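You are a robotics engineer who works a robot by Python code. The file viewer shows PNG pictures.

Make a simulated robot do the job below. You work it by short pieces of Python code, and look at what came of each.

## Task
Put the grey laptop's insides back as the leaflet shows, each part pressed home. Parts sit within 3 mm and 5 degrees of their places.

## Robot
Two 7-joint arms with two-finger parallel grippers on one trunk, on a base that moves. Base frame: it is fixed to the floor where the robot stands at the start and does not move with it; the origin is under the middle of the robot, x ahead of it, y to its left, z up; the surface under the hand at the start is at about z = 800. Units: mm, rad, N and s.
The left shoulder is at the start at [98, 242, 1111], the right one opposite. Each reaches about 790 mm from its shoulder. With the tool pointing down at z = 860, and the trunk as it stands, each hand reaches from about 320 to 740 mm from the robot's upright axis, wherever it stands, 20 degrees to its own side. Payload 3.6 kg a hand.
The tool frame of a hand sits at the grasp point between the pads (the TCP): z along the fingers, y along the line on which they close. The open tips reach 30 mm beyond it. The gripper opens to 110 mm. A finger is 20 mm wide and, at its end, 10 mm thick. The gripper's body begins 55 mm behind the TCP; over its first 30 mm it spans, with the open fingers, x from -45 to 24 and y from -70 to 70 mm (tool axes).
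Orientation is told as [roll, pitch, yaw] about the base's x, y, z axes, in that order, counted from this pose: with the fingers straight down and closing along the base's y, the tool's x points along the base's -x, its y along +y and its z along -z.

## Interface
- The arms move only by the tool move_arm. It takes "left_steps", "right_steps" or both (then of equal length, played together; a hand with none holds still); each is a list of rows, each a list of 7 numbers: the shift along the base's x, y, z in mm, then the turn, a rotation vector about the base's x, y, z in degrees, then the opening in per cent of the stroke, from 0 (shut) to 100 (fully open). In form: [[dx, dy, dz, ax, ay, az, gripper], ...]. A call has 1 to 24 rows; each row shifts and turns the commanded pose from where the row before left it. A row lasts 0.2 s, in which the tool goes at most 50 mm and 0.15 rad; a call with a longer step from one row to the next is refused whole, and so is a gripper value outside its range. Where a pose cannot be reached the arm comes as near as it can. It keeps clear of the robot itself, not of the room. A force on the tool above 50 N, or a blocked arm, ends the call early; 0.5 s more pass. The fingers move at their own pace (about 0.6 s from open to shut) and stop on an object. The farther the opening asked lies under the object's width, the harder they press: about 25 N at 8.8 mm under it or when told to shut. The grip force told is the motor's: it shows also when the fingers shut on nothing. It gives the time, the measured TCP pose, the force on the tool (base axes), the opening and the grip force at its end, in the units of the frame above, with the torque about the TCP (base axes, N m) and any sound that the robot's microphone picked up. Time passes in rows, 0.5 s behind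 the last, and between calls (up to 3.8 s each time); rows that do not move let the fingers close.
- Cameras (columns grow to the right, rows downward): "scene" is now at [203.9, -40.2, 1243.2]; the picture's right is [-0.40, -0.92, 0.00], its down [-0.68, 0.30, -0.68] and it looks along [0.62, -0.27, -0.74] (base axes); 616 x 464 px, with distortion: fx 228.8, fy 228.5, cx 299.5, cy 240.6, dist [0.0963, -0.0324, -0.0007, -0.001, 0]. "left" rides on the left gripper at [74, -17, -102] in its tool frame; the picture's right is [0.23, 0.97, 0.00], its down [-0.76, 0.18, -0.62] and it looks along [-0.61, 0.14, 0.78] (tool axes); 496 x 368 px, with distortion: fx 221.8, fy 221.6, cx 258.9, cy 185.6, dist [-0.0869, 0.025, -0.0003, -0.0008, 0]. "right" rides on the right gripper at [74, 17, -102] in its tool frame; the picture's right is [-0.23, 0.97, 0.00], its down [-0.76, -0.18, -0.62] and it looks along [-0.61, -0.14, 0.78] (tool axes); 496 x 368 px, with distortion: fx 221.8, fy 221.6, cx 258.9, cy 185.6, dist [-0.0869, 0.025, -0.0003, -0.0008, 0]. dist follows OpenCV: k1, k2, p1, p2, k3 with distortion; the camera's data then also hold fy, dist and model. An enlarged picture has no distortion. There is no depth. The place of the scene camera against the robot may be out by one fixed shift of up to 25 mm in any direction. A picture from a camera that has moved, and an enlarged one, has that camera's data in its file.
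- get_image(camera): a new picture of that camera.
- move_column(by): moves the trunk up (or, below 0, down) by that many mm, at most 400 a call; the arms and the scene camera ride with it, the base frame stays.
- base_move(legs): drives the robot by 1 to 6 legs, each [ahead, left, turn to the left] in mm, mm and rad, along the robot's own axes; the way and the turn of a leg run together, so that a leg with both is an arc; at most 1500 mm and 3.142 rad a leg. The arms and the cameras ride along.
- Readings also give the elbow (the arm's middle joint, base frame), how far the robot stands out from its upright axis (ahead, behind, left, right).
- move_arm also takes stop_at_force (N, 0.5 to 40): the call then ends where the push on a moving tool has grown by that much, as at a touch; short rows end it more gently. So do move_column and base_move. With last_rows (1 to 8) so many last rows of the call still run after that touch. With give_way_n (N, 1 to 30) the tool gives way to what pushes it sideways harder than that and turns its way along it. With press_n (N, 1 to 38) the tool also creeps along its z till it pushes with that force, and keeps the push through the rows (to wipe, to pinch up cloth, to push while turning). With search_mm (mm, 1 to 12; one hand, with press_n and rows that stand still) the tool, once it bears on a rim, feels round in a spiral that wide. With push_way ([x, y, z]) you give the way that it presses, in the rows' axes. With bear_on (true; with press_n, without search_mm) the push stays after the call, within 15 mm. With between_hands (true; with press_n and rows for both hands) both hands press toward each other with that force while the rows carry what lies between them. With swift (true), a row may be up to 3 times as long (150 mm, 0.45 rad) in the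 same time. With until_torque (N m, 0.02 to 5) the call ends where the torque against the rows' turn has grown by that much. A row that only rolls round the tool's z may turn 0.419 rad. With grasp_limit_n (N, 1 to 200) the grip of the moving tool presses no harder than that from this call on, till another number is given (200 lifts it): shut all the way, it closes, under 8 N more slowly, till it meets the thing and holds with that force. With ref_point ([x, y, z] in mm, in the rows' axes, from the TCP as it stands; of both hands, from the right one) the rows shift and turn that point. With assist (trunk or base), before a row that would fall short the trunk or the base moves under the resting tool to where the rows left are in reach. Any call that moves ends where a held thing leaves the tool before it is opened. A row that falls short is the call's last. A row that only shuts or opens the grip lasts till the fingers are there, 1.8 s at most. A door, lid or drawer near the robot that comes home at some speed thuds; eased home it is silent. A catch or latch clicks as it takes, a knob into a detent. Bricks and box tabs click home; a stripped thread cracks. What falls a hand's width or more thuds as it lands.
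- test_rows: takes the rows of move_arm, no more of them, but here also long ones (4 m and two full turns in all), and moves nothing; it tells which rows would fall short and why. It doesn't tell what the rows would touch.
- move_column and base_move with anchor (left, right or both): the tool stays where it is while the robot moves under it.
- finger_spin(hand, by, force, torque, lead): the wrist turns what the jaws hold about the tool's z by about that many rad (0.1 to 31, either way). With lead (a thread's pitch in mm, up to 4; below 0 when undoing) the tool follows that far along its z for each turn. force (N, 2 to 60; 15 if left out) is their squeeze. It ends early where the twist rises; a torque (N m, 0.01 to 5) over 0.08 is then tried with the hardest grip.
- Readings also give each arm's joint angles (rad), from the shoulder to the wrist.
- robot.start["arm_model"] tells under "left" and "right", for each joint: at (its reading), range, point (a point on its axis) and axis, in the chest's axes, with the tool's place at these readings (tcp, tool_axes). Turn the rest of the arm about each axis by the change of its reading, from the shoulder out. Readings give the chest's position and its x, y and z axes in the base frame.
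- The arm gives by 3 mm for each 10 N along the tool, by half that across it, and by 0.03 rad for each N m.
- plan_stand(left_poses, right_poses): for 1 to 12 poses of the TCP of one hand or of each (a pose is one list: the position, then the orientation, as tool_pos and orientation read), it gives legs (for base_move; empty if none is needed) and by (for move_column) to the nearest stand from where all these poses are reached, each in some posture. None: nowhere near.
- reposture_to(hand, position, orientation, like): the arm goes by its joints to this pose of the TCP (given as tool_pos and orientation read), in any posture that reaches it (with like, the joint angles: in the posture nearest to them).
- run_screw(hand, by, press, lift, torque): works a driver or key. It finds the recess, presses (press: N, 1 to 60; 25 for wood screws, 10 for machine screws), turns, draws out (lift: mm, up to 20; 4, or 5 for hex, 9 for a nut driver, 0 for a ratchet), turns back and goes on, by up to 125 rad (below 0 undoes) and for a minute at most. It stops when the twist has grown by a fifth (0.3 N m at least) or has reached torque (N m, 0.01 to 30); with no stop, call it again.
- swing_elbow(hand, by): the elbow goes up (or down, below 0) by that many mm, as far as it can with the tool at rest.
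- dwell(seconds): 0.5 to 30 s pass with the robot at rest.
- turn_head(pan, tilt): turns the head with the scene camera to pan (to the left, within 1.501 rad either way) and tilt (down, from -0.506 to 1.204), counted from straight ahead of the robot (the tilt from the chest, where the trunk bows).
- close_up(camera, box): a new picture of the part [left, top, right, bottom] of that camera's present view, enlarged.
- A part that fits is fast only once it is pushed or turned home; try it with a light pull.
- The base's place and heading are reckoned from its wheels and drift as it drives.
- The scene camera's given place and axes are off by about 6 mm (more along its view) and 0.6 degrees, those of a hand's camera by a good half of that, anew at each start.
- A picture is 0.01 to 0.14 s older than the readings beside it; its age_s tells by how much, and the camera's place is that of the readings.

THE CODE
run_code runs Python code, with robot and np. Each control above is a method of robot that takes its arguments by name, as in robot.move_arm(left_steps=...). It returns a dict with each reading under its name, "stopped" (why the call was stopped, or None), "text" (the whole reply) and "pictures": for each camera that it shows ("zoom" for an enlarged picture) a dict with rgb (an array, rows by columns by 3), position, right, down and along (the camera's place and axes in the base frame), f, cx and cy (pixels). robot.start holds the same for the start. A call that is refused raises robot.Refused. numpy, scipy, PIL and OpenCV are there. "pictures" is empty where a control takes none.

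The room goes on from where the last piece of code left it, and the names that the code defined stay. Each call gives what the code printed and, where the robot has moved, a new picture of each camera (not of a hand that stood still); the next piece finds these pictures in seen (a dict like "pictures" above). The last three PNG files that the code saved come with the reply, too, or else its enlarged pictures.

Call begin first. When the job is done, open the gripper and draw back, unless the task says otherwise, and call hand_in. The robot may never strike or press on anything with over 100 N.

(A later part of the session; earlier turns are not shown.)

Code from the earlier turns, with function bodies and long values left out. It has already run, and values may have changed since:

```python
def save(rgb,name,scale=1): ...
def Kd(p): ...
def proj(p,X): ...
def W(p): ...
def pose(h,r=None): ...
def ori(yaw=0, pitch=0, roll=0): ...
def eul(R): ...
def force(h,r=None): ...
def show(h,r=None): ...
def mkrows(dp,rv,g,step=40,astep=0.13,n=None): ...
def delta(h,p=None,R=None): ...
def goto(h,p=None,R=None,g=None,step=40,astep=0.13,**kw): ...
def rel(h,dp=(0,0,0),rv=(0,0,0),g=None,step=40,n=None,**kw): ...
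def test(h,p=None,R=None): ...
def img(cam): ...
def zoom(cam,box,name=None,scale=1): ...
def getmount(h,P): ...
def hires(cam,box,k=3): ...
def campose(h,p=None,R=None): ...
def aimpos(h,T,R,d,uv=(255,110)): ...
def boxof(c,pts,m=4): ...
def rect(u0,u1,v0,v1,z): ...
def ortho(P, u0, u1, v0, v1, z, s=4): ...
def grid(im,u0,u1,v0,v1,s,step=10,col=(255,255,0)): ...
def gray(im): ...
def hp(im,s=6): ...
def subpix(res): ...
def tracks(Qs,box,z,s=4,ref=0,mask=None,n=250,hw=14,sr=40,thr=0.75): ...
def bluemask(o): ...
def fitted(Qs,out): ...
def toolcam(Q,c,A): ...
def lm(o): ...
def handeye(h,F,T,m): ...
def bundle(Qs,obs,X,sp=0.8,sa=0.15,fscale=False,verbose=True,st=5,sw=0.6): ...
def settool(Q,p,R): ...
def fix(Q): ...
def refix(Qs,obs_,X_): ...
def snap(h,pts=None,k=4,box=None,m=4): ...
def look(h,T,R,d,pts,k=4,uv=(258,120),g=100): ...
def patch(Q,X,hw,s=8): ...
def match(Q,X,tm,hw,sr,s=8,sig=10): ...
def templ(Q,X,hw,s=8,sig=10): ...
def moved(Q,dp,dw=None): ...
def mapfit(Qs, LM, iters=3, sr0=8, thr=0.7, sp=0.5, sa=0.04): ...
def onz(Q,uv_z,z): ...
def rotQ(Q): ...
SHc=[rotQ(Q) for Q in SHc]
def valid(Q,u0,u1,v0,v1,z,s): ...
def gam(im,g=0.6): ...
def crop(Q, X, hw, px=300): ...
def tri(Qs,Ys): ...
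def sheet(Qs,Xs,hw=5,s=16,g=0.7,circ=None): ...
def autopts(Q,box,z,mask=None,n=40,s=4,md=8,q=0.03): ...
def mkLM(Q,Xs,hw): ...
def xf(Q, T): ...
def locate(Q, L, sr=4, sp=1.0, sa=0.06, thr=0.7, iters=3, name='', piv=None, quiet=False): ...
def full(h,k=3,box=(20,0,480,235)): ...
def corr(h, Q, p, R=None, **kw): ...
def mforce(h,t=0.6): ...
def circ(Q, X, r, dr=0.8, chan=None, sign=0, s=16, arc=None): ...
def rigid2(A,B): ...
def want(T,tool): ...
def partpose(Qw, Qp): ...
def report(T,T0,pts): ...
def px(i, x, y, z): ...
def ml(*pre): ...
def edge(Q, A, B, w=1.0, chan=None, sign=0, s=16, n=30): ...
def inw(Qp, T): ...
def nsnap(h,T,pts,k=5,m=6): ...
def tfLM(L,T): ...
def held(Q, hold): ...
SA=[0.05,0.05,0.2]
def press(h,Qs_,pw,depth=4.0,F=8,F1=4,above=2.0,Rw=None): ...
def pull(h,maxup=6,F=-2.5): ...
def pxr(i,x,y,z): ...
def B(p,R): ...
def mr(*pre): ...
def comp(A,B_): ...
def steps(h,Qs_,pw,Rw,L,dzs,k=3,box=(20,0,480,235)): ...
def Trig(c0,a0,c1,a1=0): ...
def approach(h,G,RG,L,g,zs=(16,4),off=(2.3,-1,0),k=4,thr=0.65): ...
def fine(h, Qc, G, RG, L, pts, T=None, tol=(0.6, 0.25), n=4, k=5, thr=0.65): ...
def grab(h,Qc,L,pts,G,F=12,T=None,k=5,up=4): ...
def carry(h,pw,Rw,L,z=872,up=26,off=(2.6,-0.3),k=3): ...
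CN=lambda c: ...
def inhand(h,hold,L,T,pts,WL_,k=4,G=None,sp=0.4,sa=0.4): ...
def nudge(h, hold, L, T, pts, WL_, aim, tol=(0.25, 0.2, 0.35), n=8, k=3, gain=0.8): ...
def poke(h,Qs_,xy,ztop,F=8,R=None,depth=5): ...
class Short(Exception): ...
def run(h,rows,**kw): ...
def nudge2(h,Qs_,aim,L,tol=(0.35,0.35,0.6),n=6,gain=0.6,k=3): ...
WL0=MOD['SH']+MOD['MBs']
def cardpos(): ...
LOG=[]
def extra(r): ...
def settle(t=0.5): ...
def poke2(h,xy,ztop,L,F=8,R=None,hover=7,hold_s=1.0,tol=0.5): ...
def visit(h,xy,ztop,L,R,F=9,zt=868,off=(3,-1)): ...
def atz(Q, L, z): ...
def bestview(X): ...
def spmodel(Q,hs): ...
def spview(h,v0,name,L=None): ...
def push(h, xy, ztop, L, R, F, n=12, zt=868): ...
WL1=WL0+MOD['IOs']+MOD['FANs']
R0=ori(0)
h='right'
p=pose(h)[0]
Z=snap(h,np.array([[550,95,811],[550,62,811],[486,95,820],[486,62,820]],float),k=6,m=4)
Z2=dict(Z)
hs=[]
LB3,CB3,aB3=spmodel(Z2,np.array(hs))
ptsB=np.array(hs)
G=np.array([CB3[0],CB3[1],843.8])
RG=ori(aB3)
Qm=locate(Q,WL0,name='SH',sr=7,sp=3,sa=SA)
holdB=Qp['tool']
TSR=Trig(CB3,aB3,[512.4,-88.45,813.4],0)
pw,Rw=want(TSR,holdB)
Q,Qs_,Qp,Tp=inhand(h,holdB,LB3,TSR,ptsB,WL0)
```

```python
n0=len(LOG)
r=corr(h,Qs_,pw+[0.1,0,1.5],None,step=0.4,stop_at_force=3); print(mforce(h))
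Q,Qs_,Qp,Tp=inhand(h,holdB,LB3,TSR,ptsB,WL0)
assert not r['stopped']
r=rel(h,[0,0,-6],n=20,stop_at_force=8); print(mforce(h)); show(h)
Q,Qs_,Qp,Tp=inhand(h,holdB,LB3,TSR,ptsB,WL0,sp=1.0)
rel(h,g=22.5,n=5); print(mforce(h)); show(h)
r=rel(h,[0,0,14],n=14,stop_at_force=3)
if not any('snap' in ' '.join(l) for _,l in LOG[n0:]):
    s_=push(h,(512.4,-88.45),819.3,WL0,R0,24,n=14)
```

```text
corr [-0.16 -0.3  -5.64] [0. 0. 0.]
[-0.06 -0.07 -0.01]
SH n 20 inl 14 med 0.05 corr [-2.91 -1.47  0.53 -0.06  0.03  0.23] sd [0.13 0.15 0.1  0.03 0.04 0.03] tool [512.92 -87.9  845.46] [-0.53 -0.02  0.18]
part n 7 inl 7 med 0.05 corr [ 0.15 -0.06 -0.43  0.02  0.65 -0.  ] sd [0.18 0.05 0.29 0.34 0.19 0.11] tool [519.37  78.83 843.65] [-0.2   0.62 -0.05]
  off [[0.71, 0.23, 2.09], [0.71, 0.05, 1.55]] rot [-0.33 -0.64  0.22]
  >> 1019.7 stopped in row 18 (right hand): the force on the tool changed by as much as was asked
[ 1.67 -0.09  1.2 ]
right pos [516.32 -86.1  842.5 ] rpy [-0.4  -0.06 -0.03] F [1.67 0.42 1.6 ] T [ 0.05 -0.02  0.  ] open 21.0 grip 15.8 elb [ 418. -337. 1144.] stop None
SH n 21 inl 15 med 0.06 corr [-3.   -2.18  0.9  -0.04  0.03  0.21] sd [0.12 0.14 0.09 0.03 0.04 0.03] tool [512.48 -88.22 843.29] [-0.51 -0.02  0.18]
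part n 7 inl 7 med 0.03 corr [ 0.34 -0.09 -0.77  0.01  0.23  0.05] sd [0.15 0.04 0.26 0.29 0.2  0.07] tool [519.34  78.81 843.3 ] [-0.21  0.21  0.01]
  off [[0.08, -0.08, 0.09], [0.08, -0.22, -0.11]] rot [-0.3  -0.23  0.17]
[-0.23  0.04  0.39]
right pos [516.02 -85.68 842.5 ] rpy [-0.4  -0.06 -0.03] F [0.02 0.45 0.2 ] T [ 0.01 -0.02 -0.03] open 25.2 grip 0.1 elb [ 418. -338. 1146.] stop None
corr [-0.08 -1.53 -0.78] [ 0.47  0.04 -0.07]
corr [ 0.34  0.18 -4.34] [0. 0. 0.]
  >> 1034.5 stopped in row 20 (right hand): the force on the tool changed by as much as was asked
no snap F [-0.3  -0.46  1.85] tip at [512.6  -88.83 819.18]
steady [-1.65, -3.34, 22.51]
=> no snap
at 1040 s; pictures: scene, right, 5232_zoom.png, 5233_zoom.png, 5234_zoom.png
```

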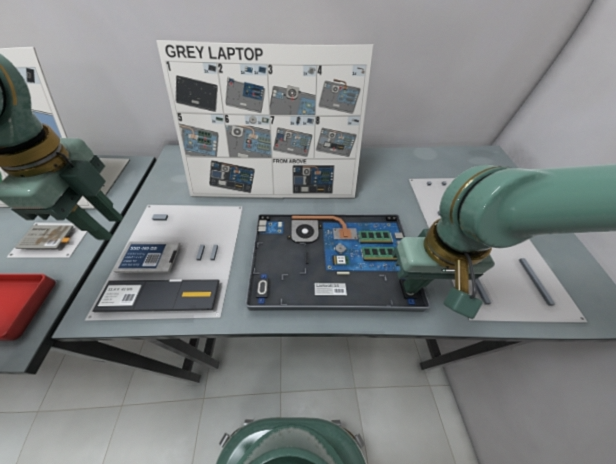

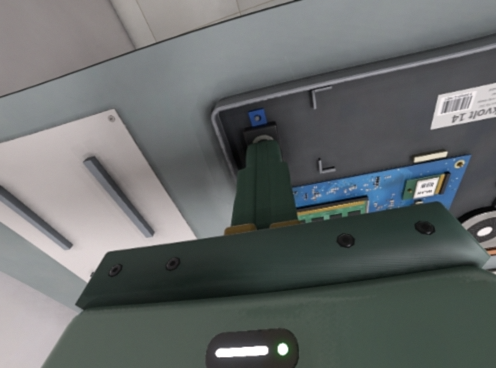

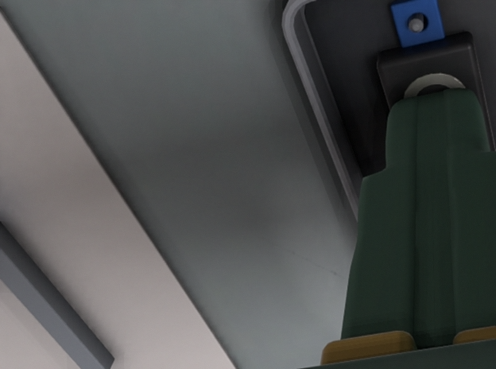

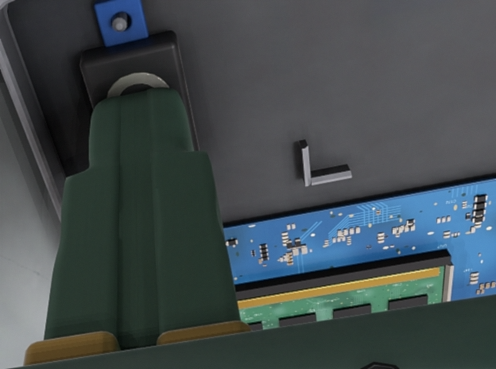

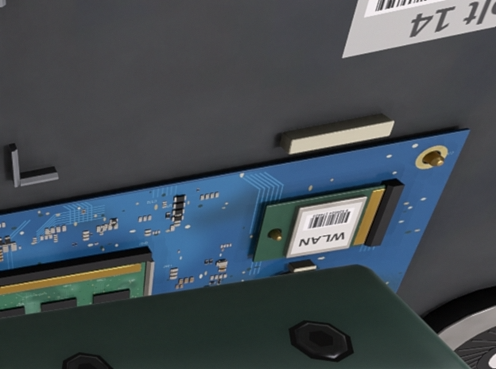

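```python
rel(h,[0,0,30],step=8); goto(h,[560,-270,960],R0,g=40,step=30)
h='left'; RS=ori(-90.3); LS=ml('ssd')
GS=np.array([586.0,432.0,841.0])
goto(h,GS+[2.3,-1,60],RS,g=74,step=25); settle(); show(h)
Q=full(h,4); Qc=locate(Q,LS,name='ssd',sr=6,sp=3,sa=SA,thr=0.65); Qm=locate(Q,ml('bat','scr'),name='bat',sr=6,sp=3,sa=SA,thr=0.65)
save(Q['rgb'],'a.png',0.8)
save(grid(ortho(Qc,540,635,365,485,816.05,8),540,635,365,485,8),'b.png')
print([x[0] for x in LS])
```

```text
left pos [586.45 430.66 900.3 ] rpy [ -0.11  -0.23 -90.1 ] F [-1.19  0.46 -0.3 ] T [ 0.04 -0.    0.04] open 81.2 grip 0.1 elb [ 387.  642. 1110.] stop None
ssd n 5 inl 5 med 0.01 corr [-0.91  1.79 -0.26  0.    0.    0.14] sd [0.19 0.17 0.24 0.05 0.05 0.06] tool [585.98 431.88 900.47] [ -0.16  -0.17 -89.96]
bat n 5 inl 5 med 0.03 corr [-0.93  1.72 -0.28  0.01  0.01  0.14] sd [0.2  0.16 0.1  0.04 0.04 0.02] tool [585.95 431.81 900.44] [ -0.16  -0.17 -89.96]
[array([603.12, 454.66, 816.08]), array([603.13, 422.97, 816.08]), array([567.66, 454.62, 816.07]), array([565.16, 413.44, 816.1 ]), array([589.17, 445.13, 816.08])]
at 1044 s; pictures: scene, right, left, a.png, b.png
```

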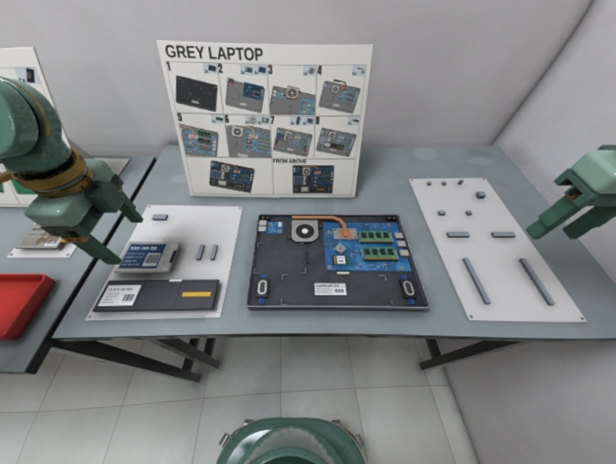

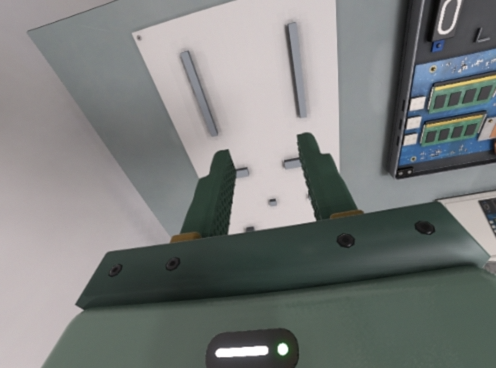

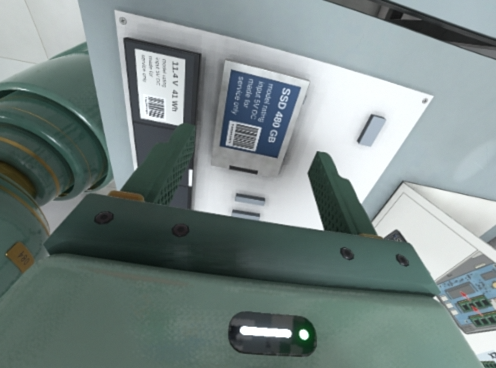

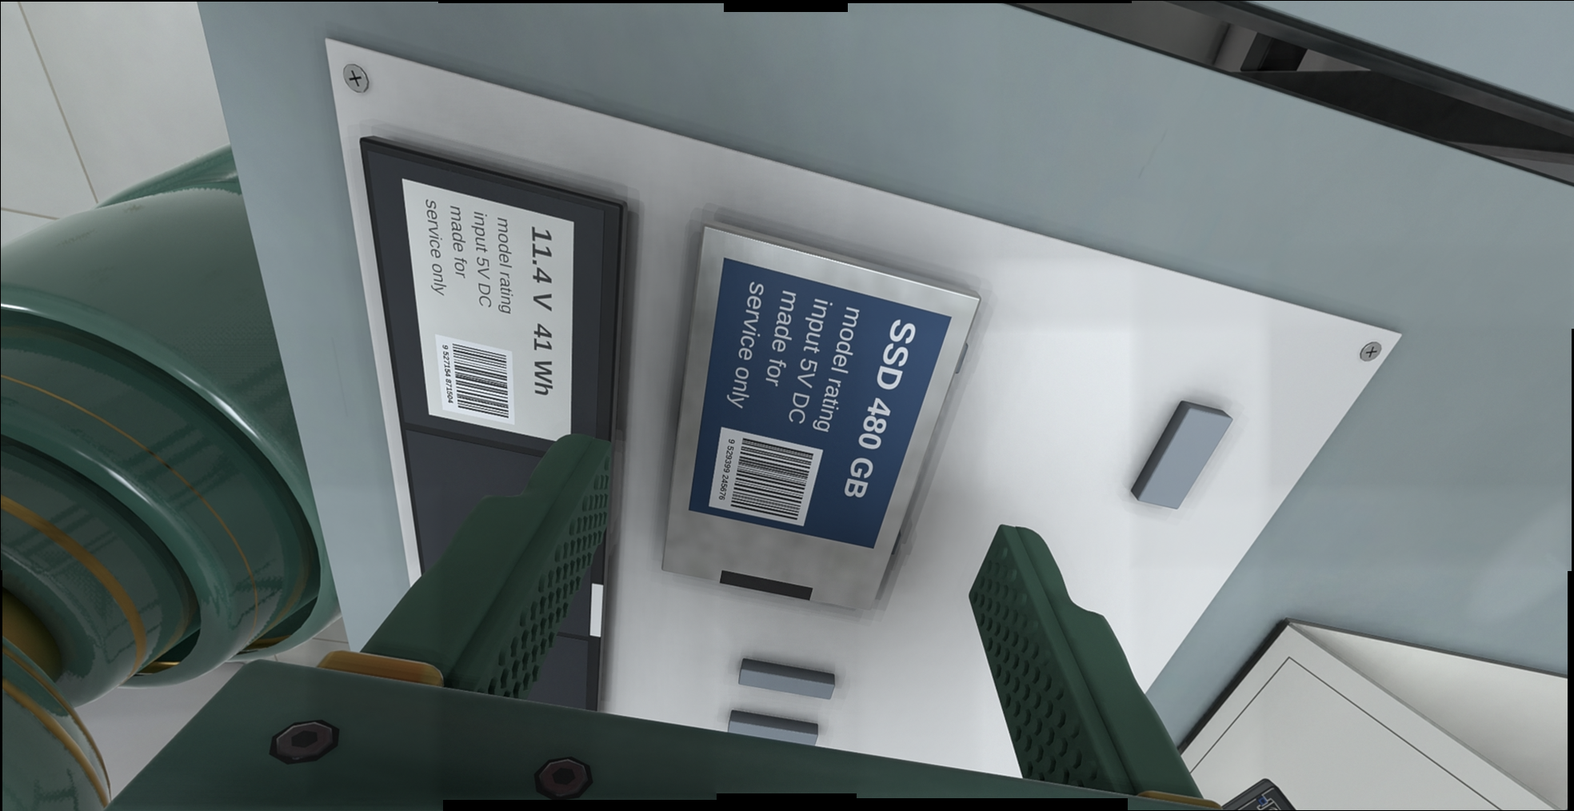

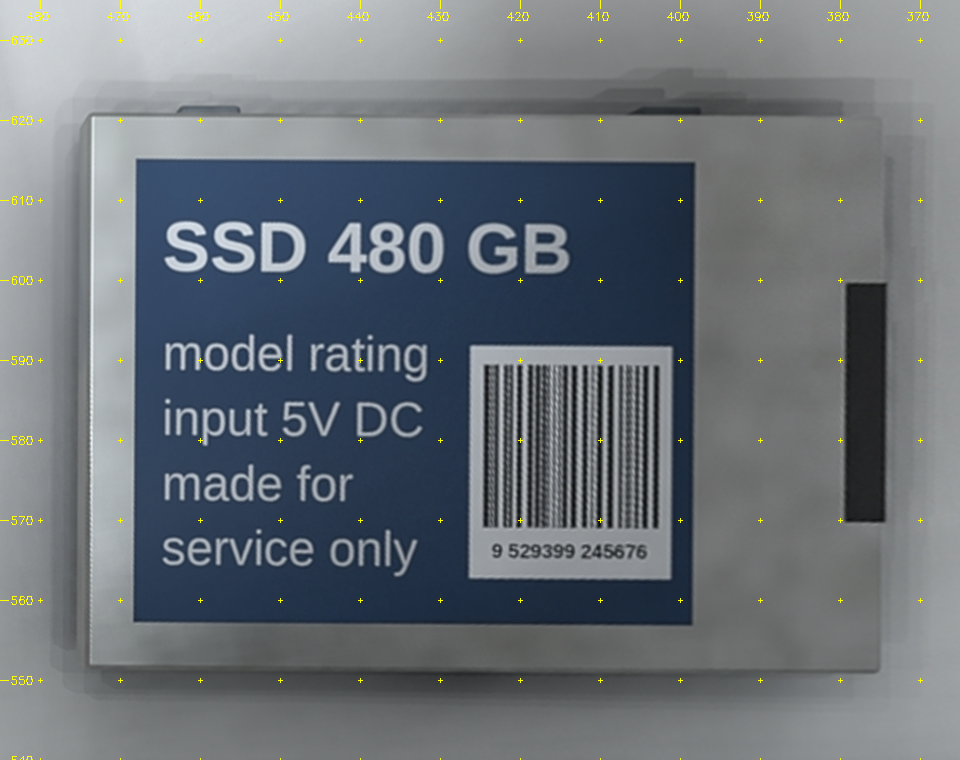

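```python
zt=816.07
LS=ml('ssd')+mkLM(Qc,[[615.1,468.0,zt],[557.3,468.3,zt],[614.7,398.1,zt],[557.0,398.5,zt],[591.7,426.2,zt],[591.6,401,zt],[599.6,379.3,zt],[569.8,379.4,zt]],3)+mkLM(Qc,[[582,452,zt],[574,452,zt],[604,440,zt],[566,445,zt]],5)
rel(h,g=70,n=4)
for dz in (22,8,2.5,0):
    r=corr(h,Qc,GS+[0,0,dz],RS,step=8 if dz>20 else 3 if dz>5 else 1,**({} if dz>20 else dict(stop_at_force=3))); settle()
    Q=full(h,3); Qc=locate(Q,LS,name='ssd',sr=6,sp=3,sa=SA,thr=0.65)
    assert not r['stopped']
Qc=nudge2(h,Qc,GS,LS,tol=(0.6,0.8,0.6),n=3)
ptsD=np.array([[586+a,424.1+b,zt] for a in(-35,35) for b in(-50,50)])
r=rel(h,g=0,n=8,grasp_limit_n=20); print(mforce(h)); show(h)
Q=full(h,4); Qp=locate(Q,LS,name='closed',sr=6,sp=3,sa=[0.1,0.1,1],thr=0.6,piv=GS-[0,0,30]); holdS=Qp['tool']
r=rel(h,[0,0,4],n=6); print(mforce(h,1.0)); show(h)
Q=full(h,4); Qp=locate(held(Q,holdS),LS,name='lifted',thr=0.6,sp=0.5,sa=0.5,sr=4,piv=GS-[0,0,30])
save(Q['rgb'],'a.png',0.8)
```

```text
corr [  0.02   0.12 -37.47] [ 0.17 -0.16 -0.34]
ssd n 17 inl 17 med 0.01 corr [-1.56  0.59  0.55  0.   -0.    0.19] sd [0.14 0.11 0.12 0.04 0.05 0.03] tool [585.92 431.92 863.2 ] [  0.14   0.29 -90.44]
corr [  0.08   0.08 -14.2 ] [-0.28  0.14  0.14]
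ssd n 17 inl 17 med 0.02 corr [-0.93  0.74  0.06 -0.01 -0.01  0.16] sd [0.12 0.09 0.12 0.04 0.05 0.03] tool [586.2  432.5  848.57] [  0.05  -0.13 -90.43]
corr [-0.2  -0.5  -5.07] [0.14 0.05 0.13]
ssd n 17 inl 17 med 0.02 corr [-2.01  0.59 -0.17  0.   -0.02  0.18] sd [0.12 0.09 0.12 0.04 0.05 0.03] tool [585.63 431.28 844.07] [  0.    -0.18 -90.44]
corr [ 0.37  0.72 -3.07] [0.18 0.   0.14]
ssd n 17 inl 17 med 0.02 corr [-1.09  1.54  0.43 -0.01 -0.02  0.06] sd [0.12 0.09 0.12 0.04 0.05 0.03] tool [586.   432.05 840.56] [ -0.08   0.15 -90.04]
  to go [ 0.   -0.05  0.44]
[0.13 0.12 0.2 ]
left pos [586.31 430.49 840.3 ] rpy [ -0.11   0.11 -90.1 ] F [-0.14 -0.17  0.4 ] T [-0.05 -0.02  0.02] open 69.2 grip 18.7 elb [ 391.  636. 1083.] stop None
closed n 17 inl 17 med 0.01 corr [-0.87  1.62  0.33 -0.05 -0.05 -0.07] sd [0.02 0.05 0.09 0.06 0.07 0.03] tool [586.19 432.22 840.57] [ -0.05   0.02 -90.16]
[ 0.02 -0.15 -0.63]
left pos [586.48 431.33 843.2 ] rpy [ -0.11   0.23 -90.1 ] F [-0.19  0.68 -0.8 ] T [ 0.01  0.02 -0.02] open 69.2 grip 18.2 elb [ 391.  636. 1083.] stop None
lifted n 17 inl 17 med 0.01 corr [ 0.01 -0.02 -0.03 -0.03 -0.05  0.  ] sd [0.02 0.05 0.09 0.07 0.1  0.03] tool [586.17 432.22 840.54] [ -0.    -0.01 -90.16]
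at 1058 s; pictures: scene, left, a.png
```

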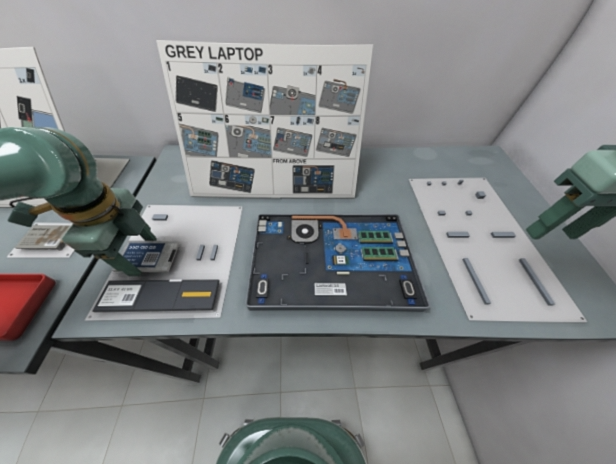

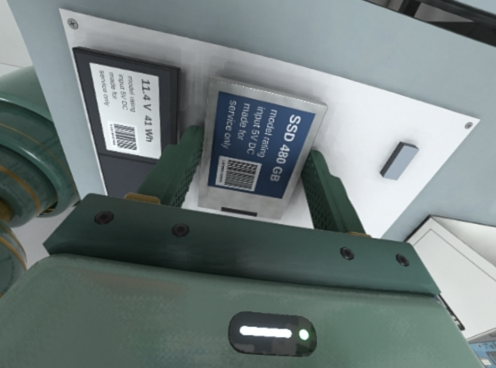

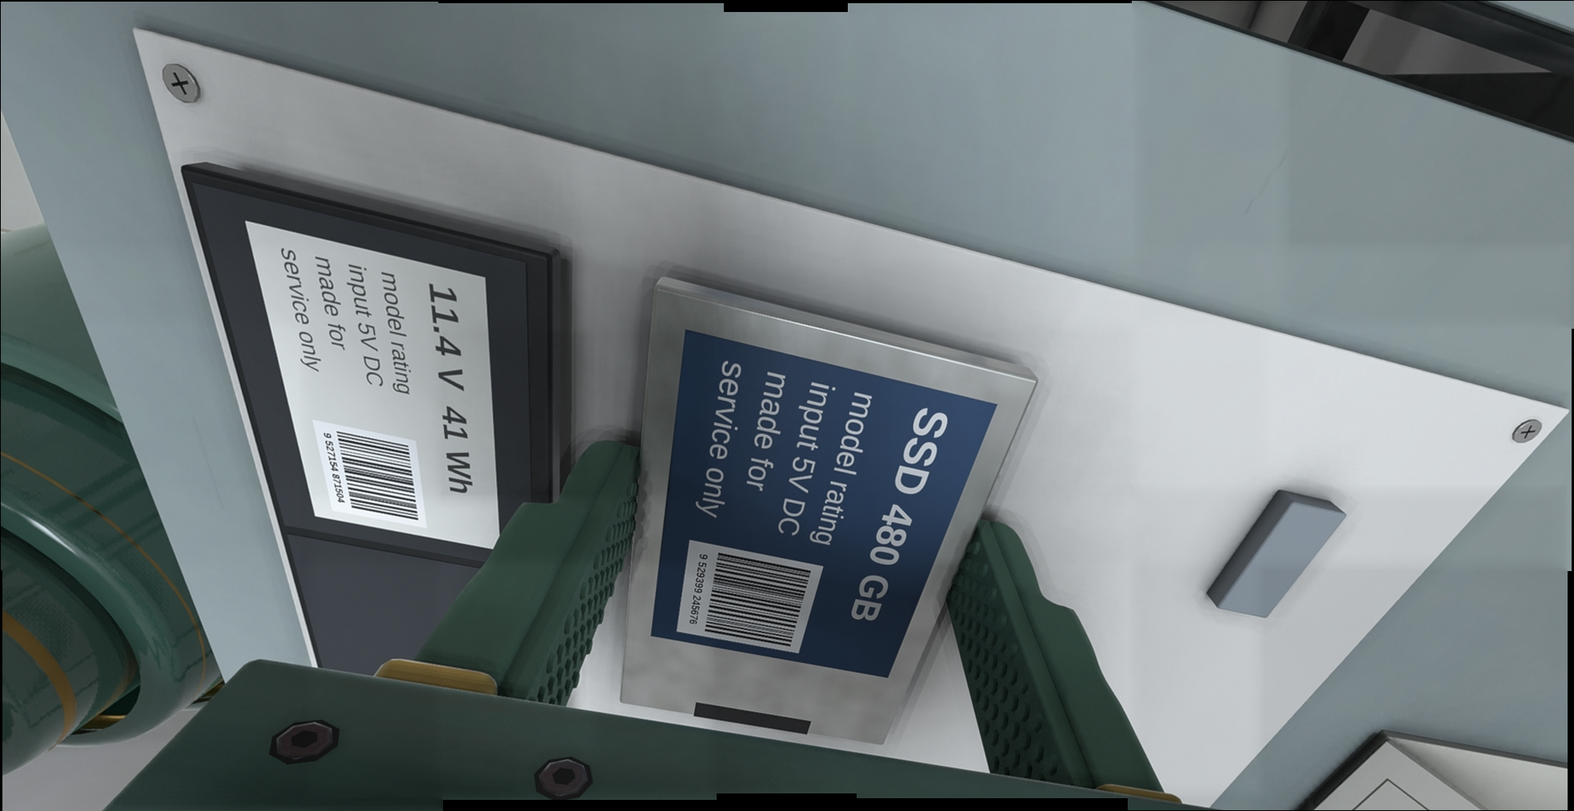

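```python
TSD=Trig([586.0,424.1,816.05],-0.3,[580.8,155.6,818.5],0); pw,Rw=want(TSD,holdS); print(pw,eul(Rw))
Q,Qs_=carry(h,pw,Rw,WL1,z=875,up=30,off=(3,0.3))
Q,Qs_=steps(h,Qs_,pw,Rw,WL1,(14,))
Q,Qs_,Qp,Tp=inhand(h,holdS,LS,TSD,ptsD,WL1)
save(Q['rgb'],'a.png',0.8)
# the seat, from the old views of the empty shell
print(len(SHc))
save(np.hstack([grid(ortho(SHc[i],470,640,90,220,815.2,5),470,640,90,220,5) for i in range(min(2,len(SHc)))]),'b.png')
```

```text
[580.95 163.72 843.02] [ -0.05   0.02 -89.86]
left pos [584.53 164.61 875.2 ] rpy [  0.23  -0.17 -90.22] F [-0.43  0.47  0.4 ] T [ 0.   -0.01 -0.02] open 69.2 grip 18.9 elb [ 520.  444. 1101.] stop None
SH n 17 inl 15 med 0.06 corr [-2.81 -1.49  0.29  0.01  0.02  0.07] sd [0.18 0.15 0.09 0.05 0.04 0.03] tool [580.72 162.81 875.16] [  0.24  -0.16 -90.11]
corr [  0.23   0.91 -18.13] [0.19 0.3  0.25]
SH n 15 inl 12 med 0.06 corr [-2.51 -0.66  0.23  0.    0.02 -0.01] sd [0.18 0.13 0.08 0.05 0.04 0.03] tool [580.94 164.48 857.56] [ -0.12  -0.08 -89.79]
   err [-0.    0.76 14.54]
SH n 14 inl 11 med 0.07 corr [-2.54 -0.65  0.2   0.    0.02 -0.01] sd [0.18 0.13 0.08 0.05 0.04 0.03] tool [580.93 164.49 857.53] [ -0.12  -0.08 -89.79]
part n 17 inl 17 med 0.01 corr [ 0.01 -0.02 -0.03 -0.04 -0.06  0.  ] sd [0.02 0.05 0.09 0.07 0.1  0.03] tool [586.17 432.22 840.54] [  0.01  -0.02 -90.16]
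  off [[0.02, 0.69, 14.68], [-0.11, 0.69, 14.57], [0.02, 0.78, 14.52], [-0.11, 0.78, 14.41]] rot [-0.06  0.13  0.07]
12
at 1066 s; pictures: scene, left, a.png, b.png
```

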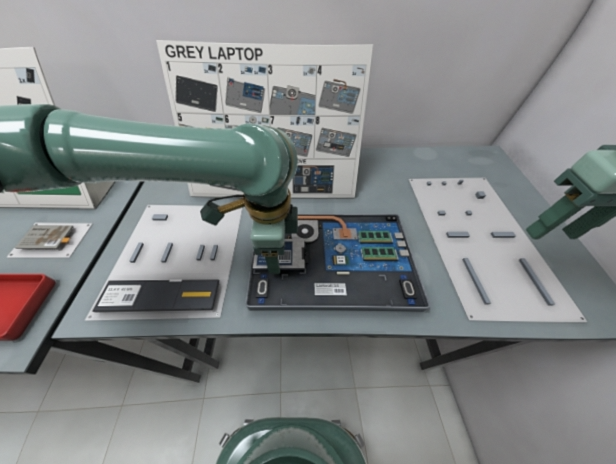

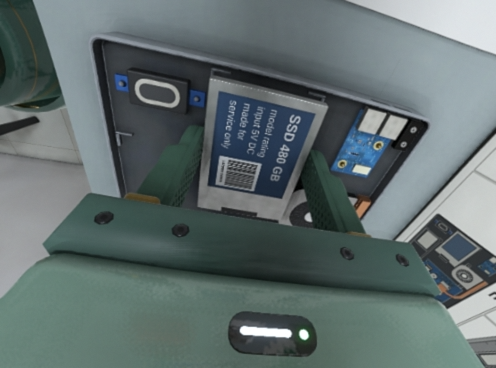

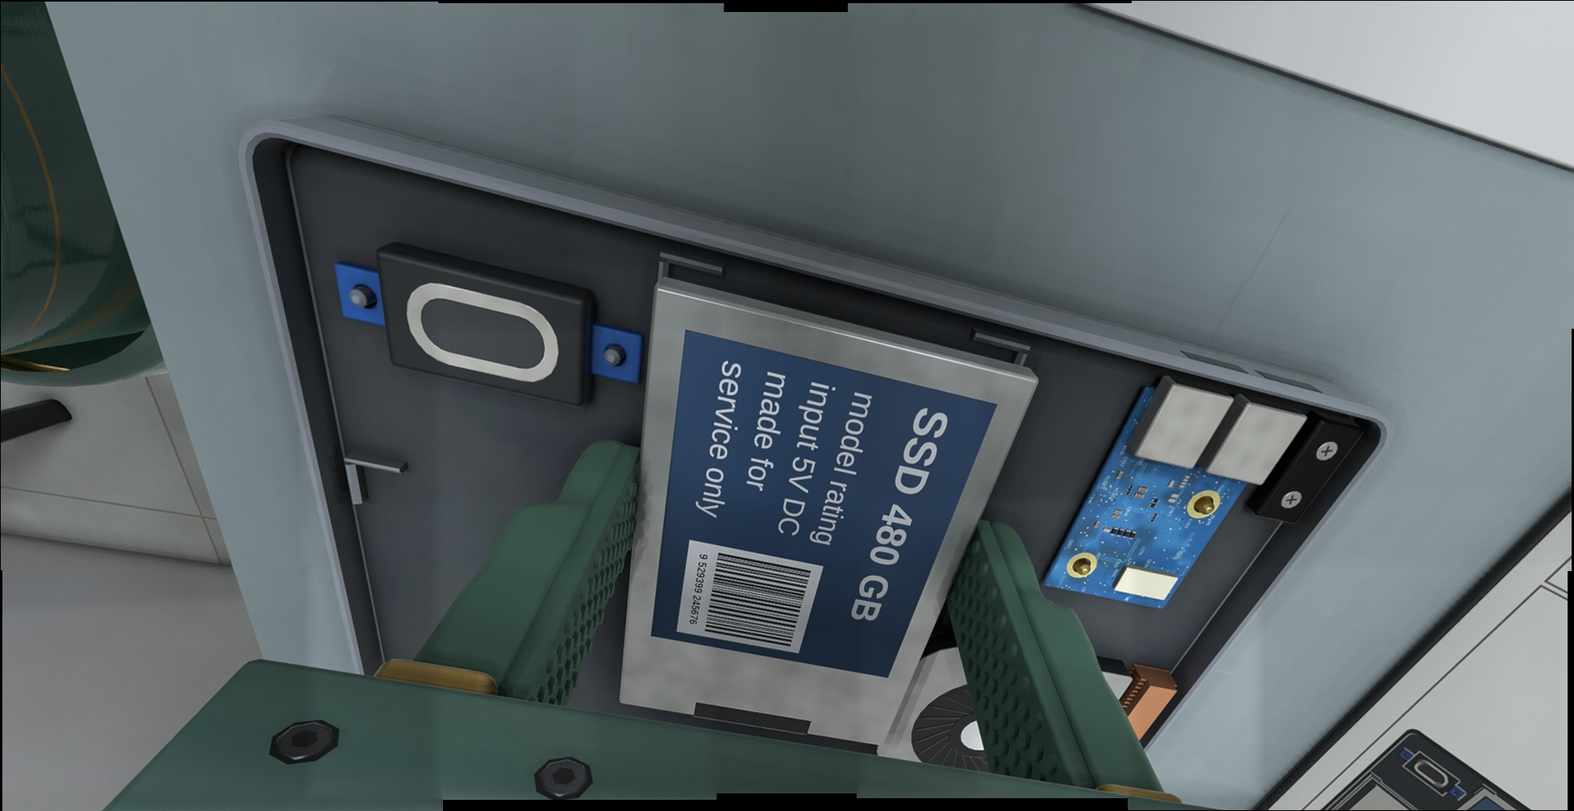

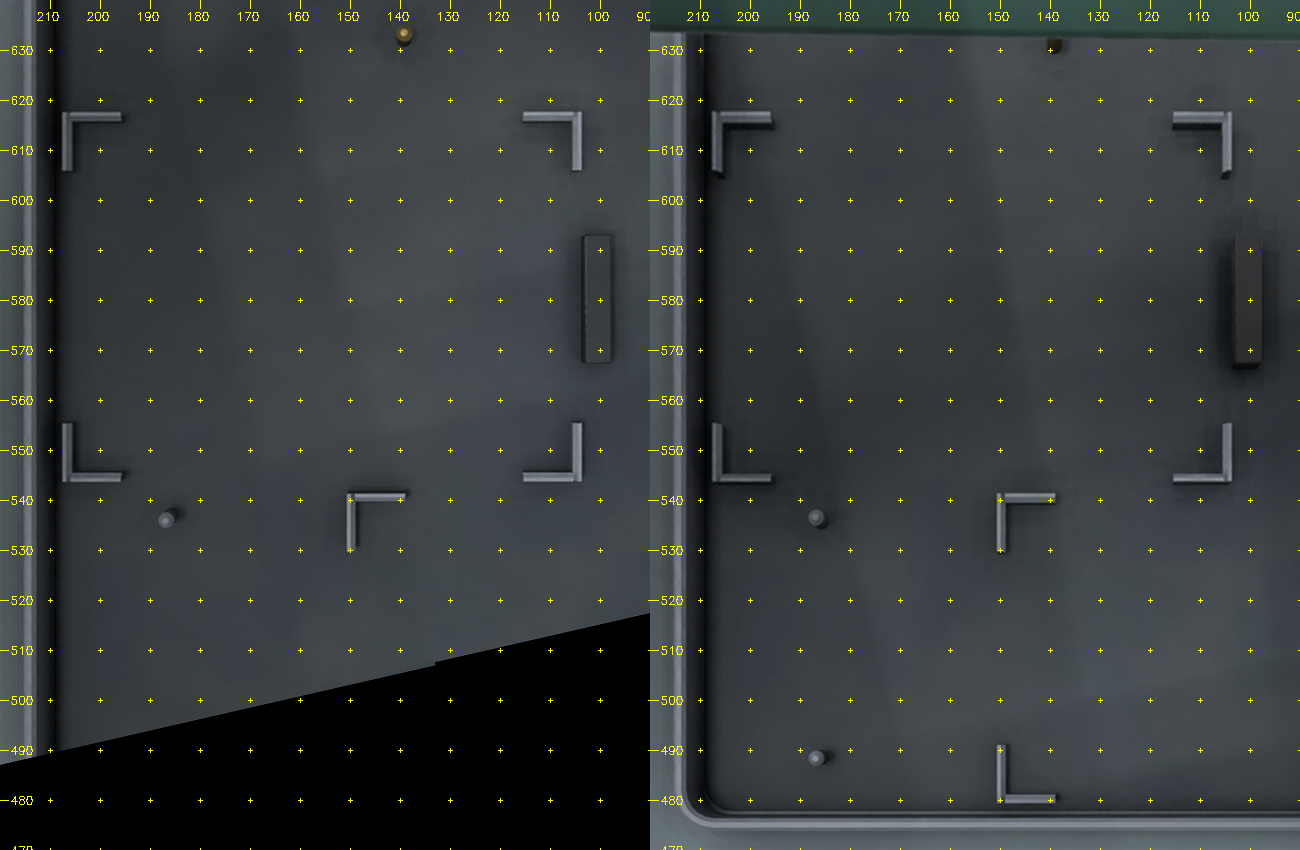

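```python
Q,Qs_=steps(h,Qs_,pw,Rw,WL1,(5.5,))
Qs_=nudge2(h,Qs_,pw+[0,0,5.2],WL1,tol=(0.3,0.3,0.7),n=6)
Q,Qs_,Qp,Tp=inhand(h,holdS,LS,TSD,ptsD,WL1)
e=np.array([Tp[0]@p+Tp[1]-(TSD[0]@p+TSD[1]) for p in ptsD]); assert np.abs(e[:,:2]).max()<0.7
r=corr(h,Qs_,pw+[0,0,1.2],None,step=0.35,stop_at_force=3); print(mforce(h))
Q,Qs_,Qp,Tp=inhand(h,holdS,LS,TSD,ptsD,WL1)
save(Q['rgb'],'a.png',0.8)
```

```text
corr [ 0.02 -0.76 -9.01] [ 0.1  -0.06 -0.07]
SH n 13 inl 11 med 0.07 corr [-2.44 -0.95  0.67  0.    0.02 -0.05] sd [0.17 0.12 0.08 0.05 0.04 0.03] tool [581.16 163.52 847.87] [ -0.13  -0.09 -89.8 ]
   err [ 0.21 -0.2   4.85]
  to go [-0.21  0.2   0.35]
SH n 12 inl 10 med 0.07 corr [-2.45 -0.93  0.66 -0.    0.02 -0.05] sd [0.18 0.12 0.08 0.05 0.04 0.03] tool [581.14 163.54 847.86] [ -0.13  -0.1  -89.81]
part n 17 inl 17 med 0.01 corr [ 0.01 -0.02 -0.03 -0.04 -0.06  0.  ] sd [0.02 0.05 0.09 0.07 0.1  0.03] tool [586.17 432.22 840.54] [  0.01  -0.02 -90.16]
  off [[0.22, -0.25, 5.04], [0.12, -0.25, 4.9], [0.22, -0.19, 4.87], [0.12, -0.19, 4.73]] rot [-0.08  0.13  0.05]
corr [-0.2   0.19 -3.64] [0. 0. 0.]
  >> 1070.6 stopped in row 10 (left hand): the force on the tool changed by as much as was asked
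[-1.37 -0.12  0.82]
SH n 12 inl 10 med 0.06 corr [-3.05 -0.46  0.31 -0.    0.02 -0.01] sd [0.17 0.12 0.08 0.05 0.04 0.03] tool [581.57 163.24 846.24] [ -0.12  -0.04 -89.8 ]
part n 17 inl 17 med 0.01 corr [ 0.01 -0.02 -0.03 -0.04 -0.06 -0.  ] sd [0.02 0.05 0.09 0.07 0.1  0.03] tool [586.18 432.22 840.54] [  0.    -0.02 -90.16]
  off [[0.65, -0.53, 3.34], [0.53, -0.53, 3.31], [0.65, -0.45, 3.19], [0.53, -0.45, 3.16]] rot [-0.02  0.12  0.07]
at 1071 s; pictures: scene, left, a.png
```

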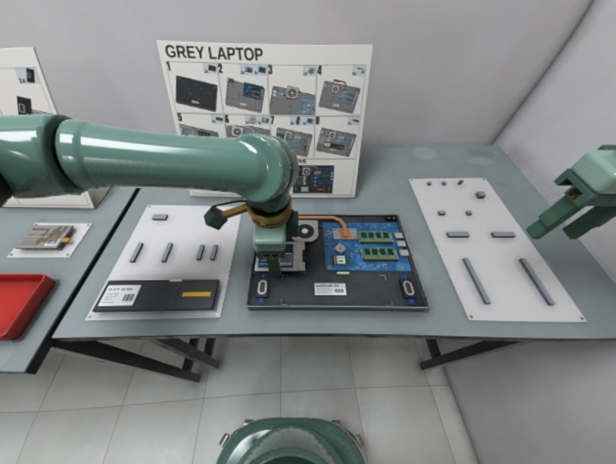

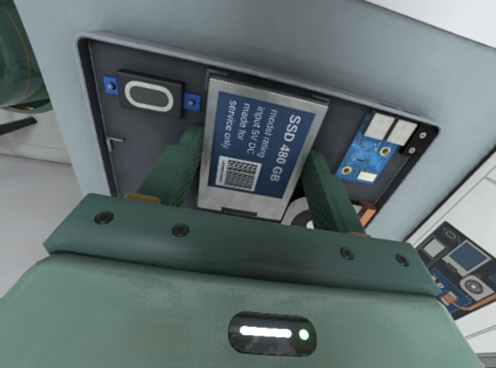

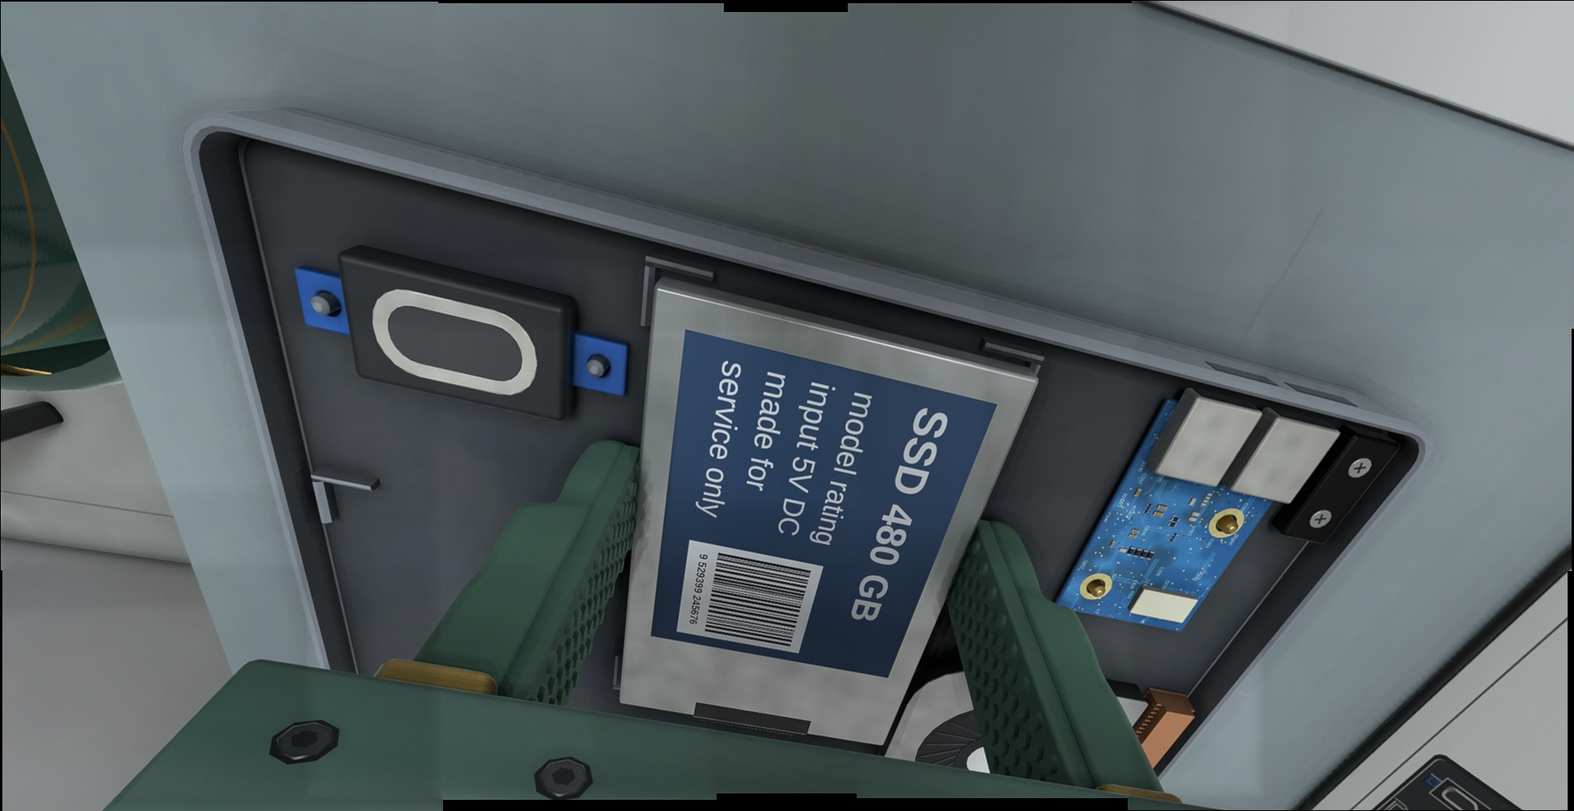

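```python
rel(h,[-0.55,0.35,0],n=2); print(mforce(h))
Q,Qs_,Qp,Tp=inhand(h,holdS,LS,TSD,ptsD,WL1)
d=pw-Qs_['tool'][0]
r=rel(h,[d[0]*0.5,d[1]*0.5,d[2]+1.0],n=8,stop_at_force=4); print(mforce(h))
Q,Qs_,Qp,Tp=inhand(h,holdS,LS,TSD,ptsD,WL1)
save(Q['rgb'],'a.png',0.8)
```

```text
[-0.14 -0.33 -0.49]
SH n 12 inl 10 med 0.07 corr [-3.21 -0.61  0.08 -0.    0.02 -0.03] sd [0.17 0.12 0.08 0.05 0.04 0.03] tool [580.62 164.09 845.83] [ -0.12  -0.05 -89.83]
part n 17 inl 17 med 0.01 corr [ 0.01 -0.02 -0.03 -0.05 -0.06 -0.  ] sd [0.02 0.05 0.09 0.07 0.1  0.03] tool [586.17 432.22 840.54] [  0.01  -0.02 -90.16]
  off [[-0.32, 0.34, 2.95], [-0.38, 0.34, 2.9], [-0.32, 0.38, 2.79], [-0.38, 0.38, 2.74]] rot [-0.03  0.13  0.03]
[-0.19 -0.05 -0.43]
SH n 12 inl 10 med 0.07 corr [-3.13 -1.1   0.87 -0.    0.03 -0.03] sd [0.18 0.12 0.08 0.05 0.04 0.03] tool [580.49 163.98 844.72] [ -0.1   -0.08 -89.79]
part n 17 inl 17 med 0.01 corr [ 0.01 -0.02 -0.03 -0.05 -0.05 -0.  ] sd [0.02 0.05 0.09 0.07 0.1  0.03] tool [586.17 432.23 840.54] [ -0.    -0.02 -90.16]
  off [[-0.4, 0.18, 1.85], [-0.54, 0.18, 1.74], [-0.4, 0.27, 1.72], [-0.54, 0.27, 1.62]] rot [-0.06  0.1   0.08]
at 1075 s; pictures: scene, a.png
```

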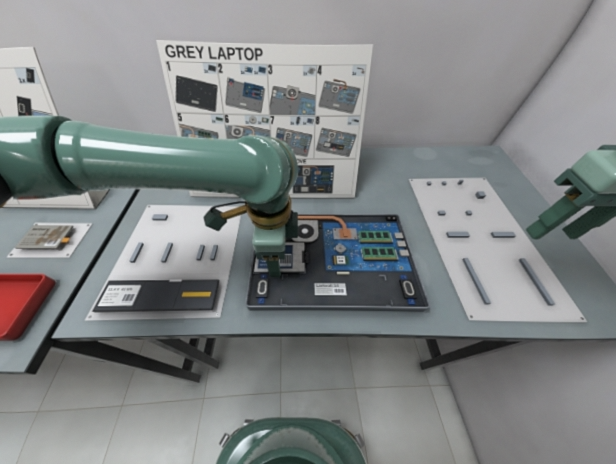

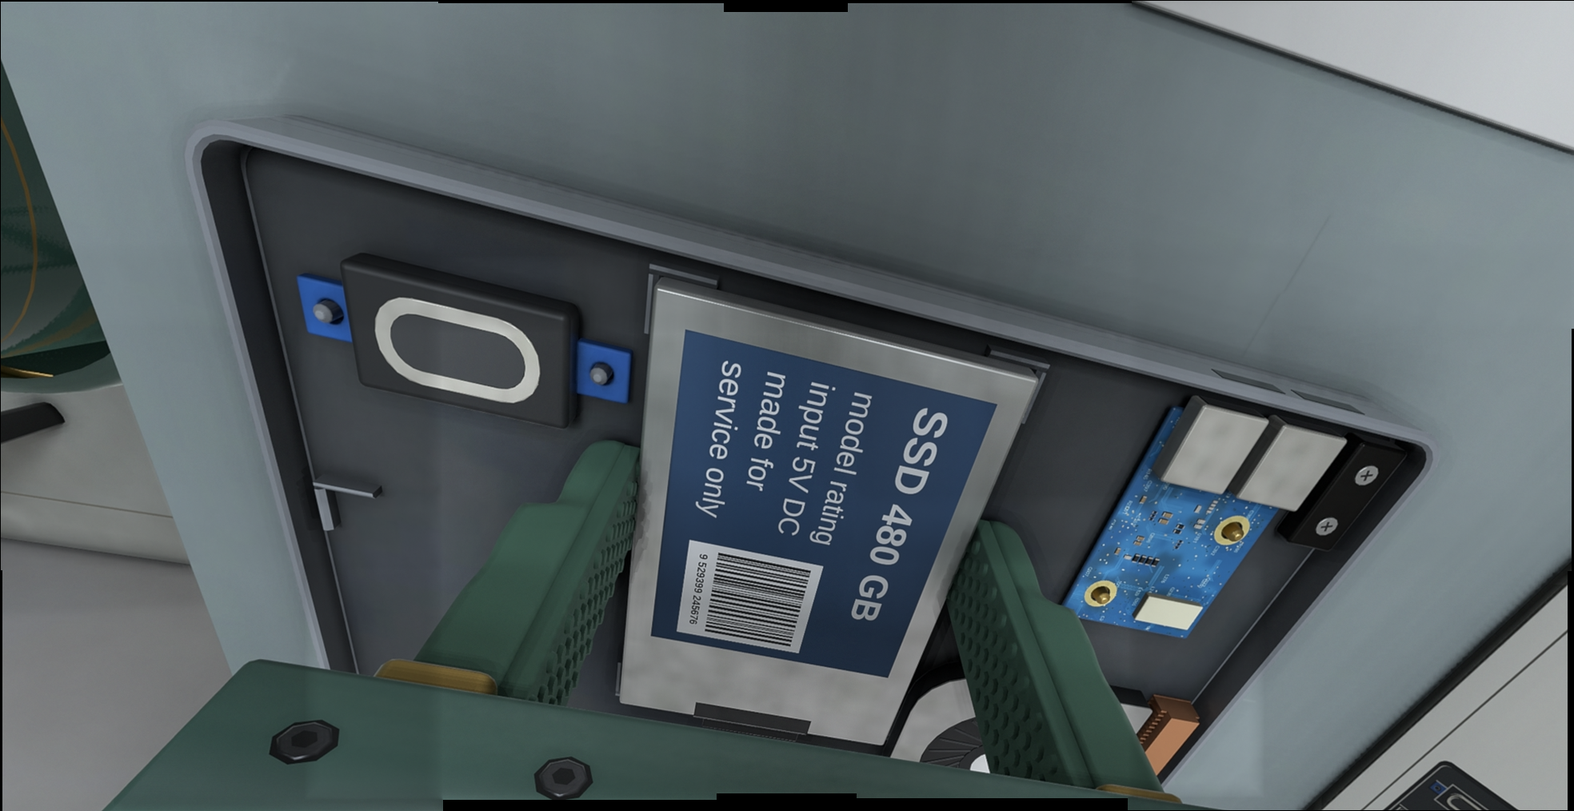

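```python
r=rel(h,[0.2,0,-6],n=20,stop_at_force=8); print(mforce(h)); show(h)
Q,Qs_,Qp,Tp=inhand(h,holdS,LS,TSD,ptsD,WL1,sp=1.0)
save(Q['rgb'],'a.png',0.8)
```

```text
>> 1078.0 heard: snap | stopped in row 14 (left hand): the force on the tool changed by as much as was asked
[-1.39  0.24 -1.51]
left pos [583.82 163.75 843.7 ] rpy [ -0.17  -0.06 -89.76] F [-2.44  0.56 -2.3 ] T [ 0.   -0.03 -0.02] open 69.2 grip 19.1 elb [ 521.  440. 1079.] stop None
SH n 13 inl 10 med 0.07 corr [-2.33 -0.6   0.   -0.    0.02 -0.07] sd [0.17 0.12 0.08 0.05 0.04 0.03] tool [580.78 163.72 842.93] [ -0.08  -0.07 -89.81]
part n 17 inl 17 med 0.01 corr [ 0.02 -0.02 -0.03 -0.12 -0.07 -0.01] sd [0.02 0.05 0.09 0.07 0.1  0.03] tool [586.18 432.26 840.54] [  0.01  -0.09 -90.17]
  off [[-0.14, -0.07, -0.02], [-0.24, -0.07, 0.02], [-0.14, 0.01, -0.14], [-0.24, 0.01, -0.1]] rot [0.02 0.1  0.06]
at 1079 s; pictures: scene, a.png
```

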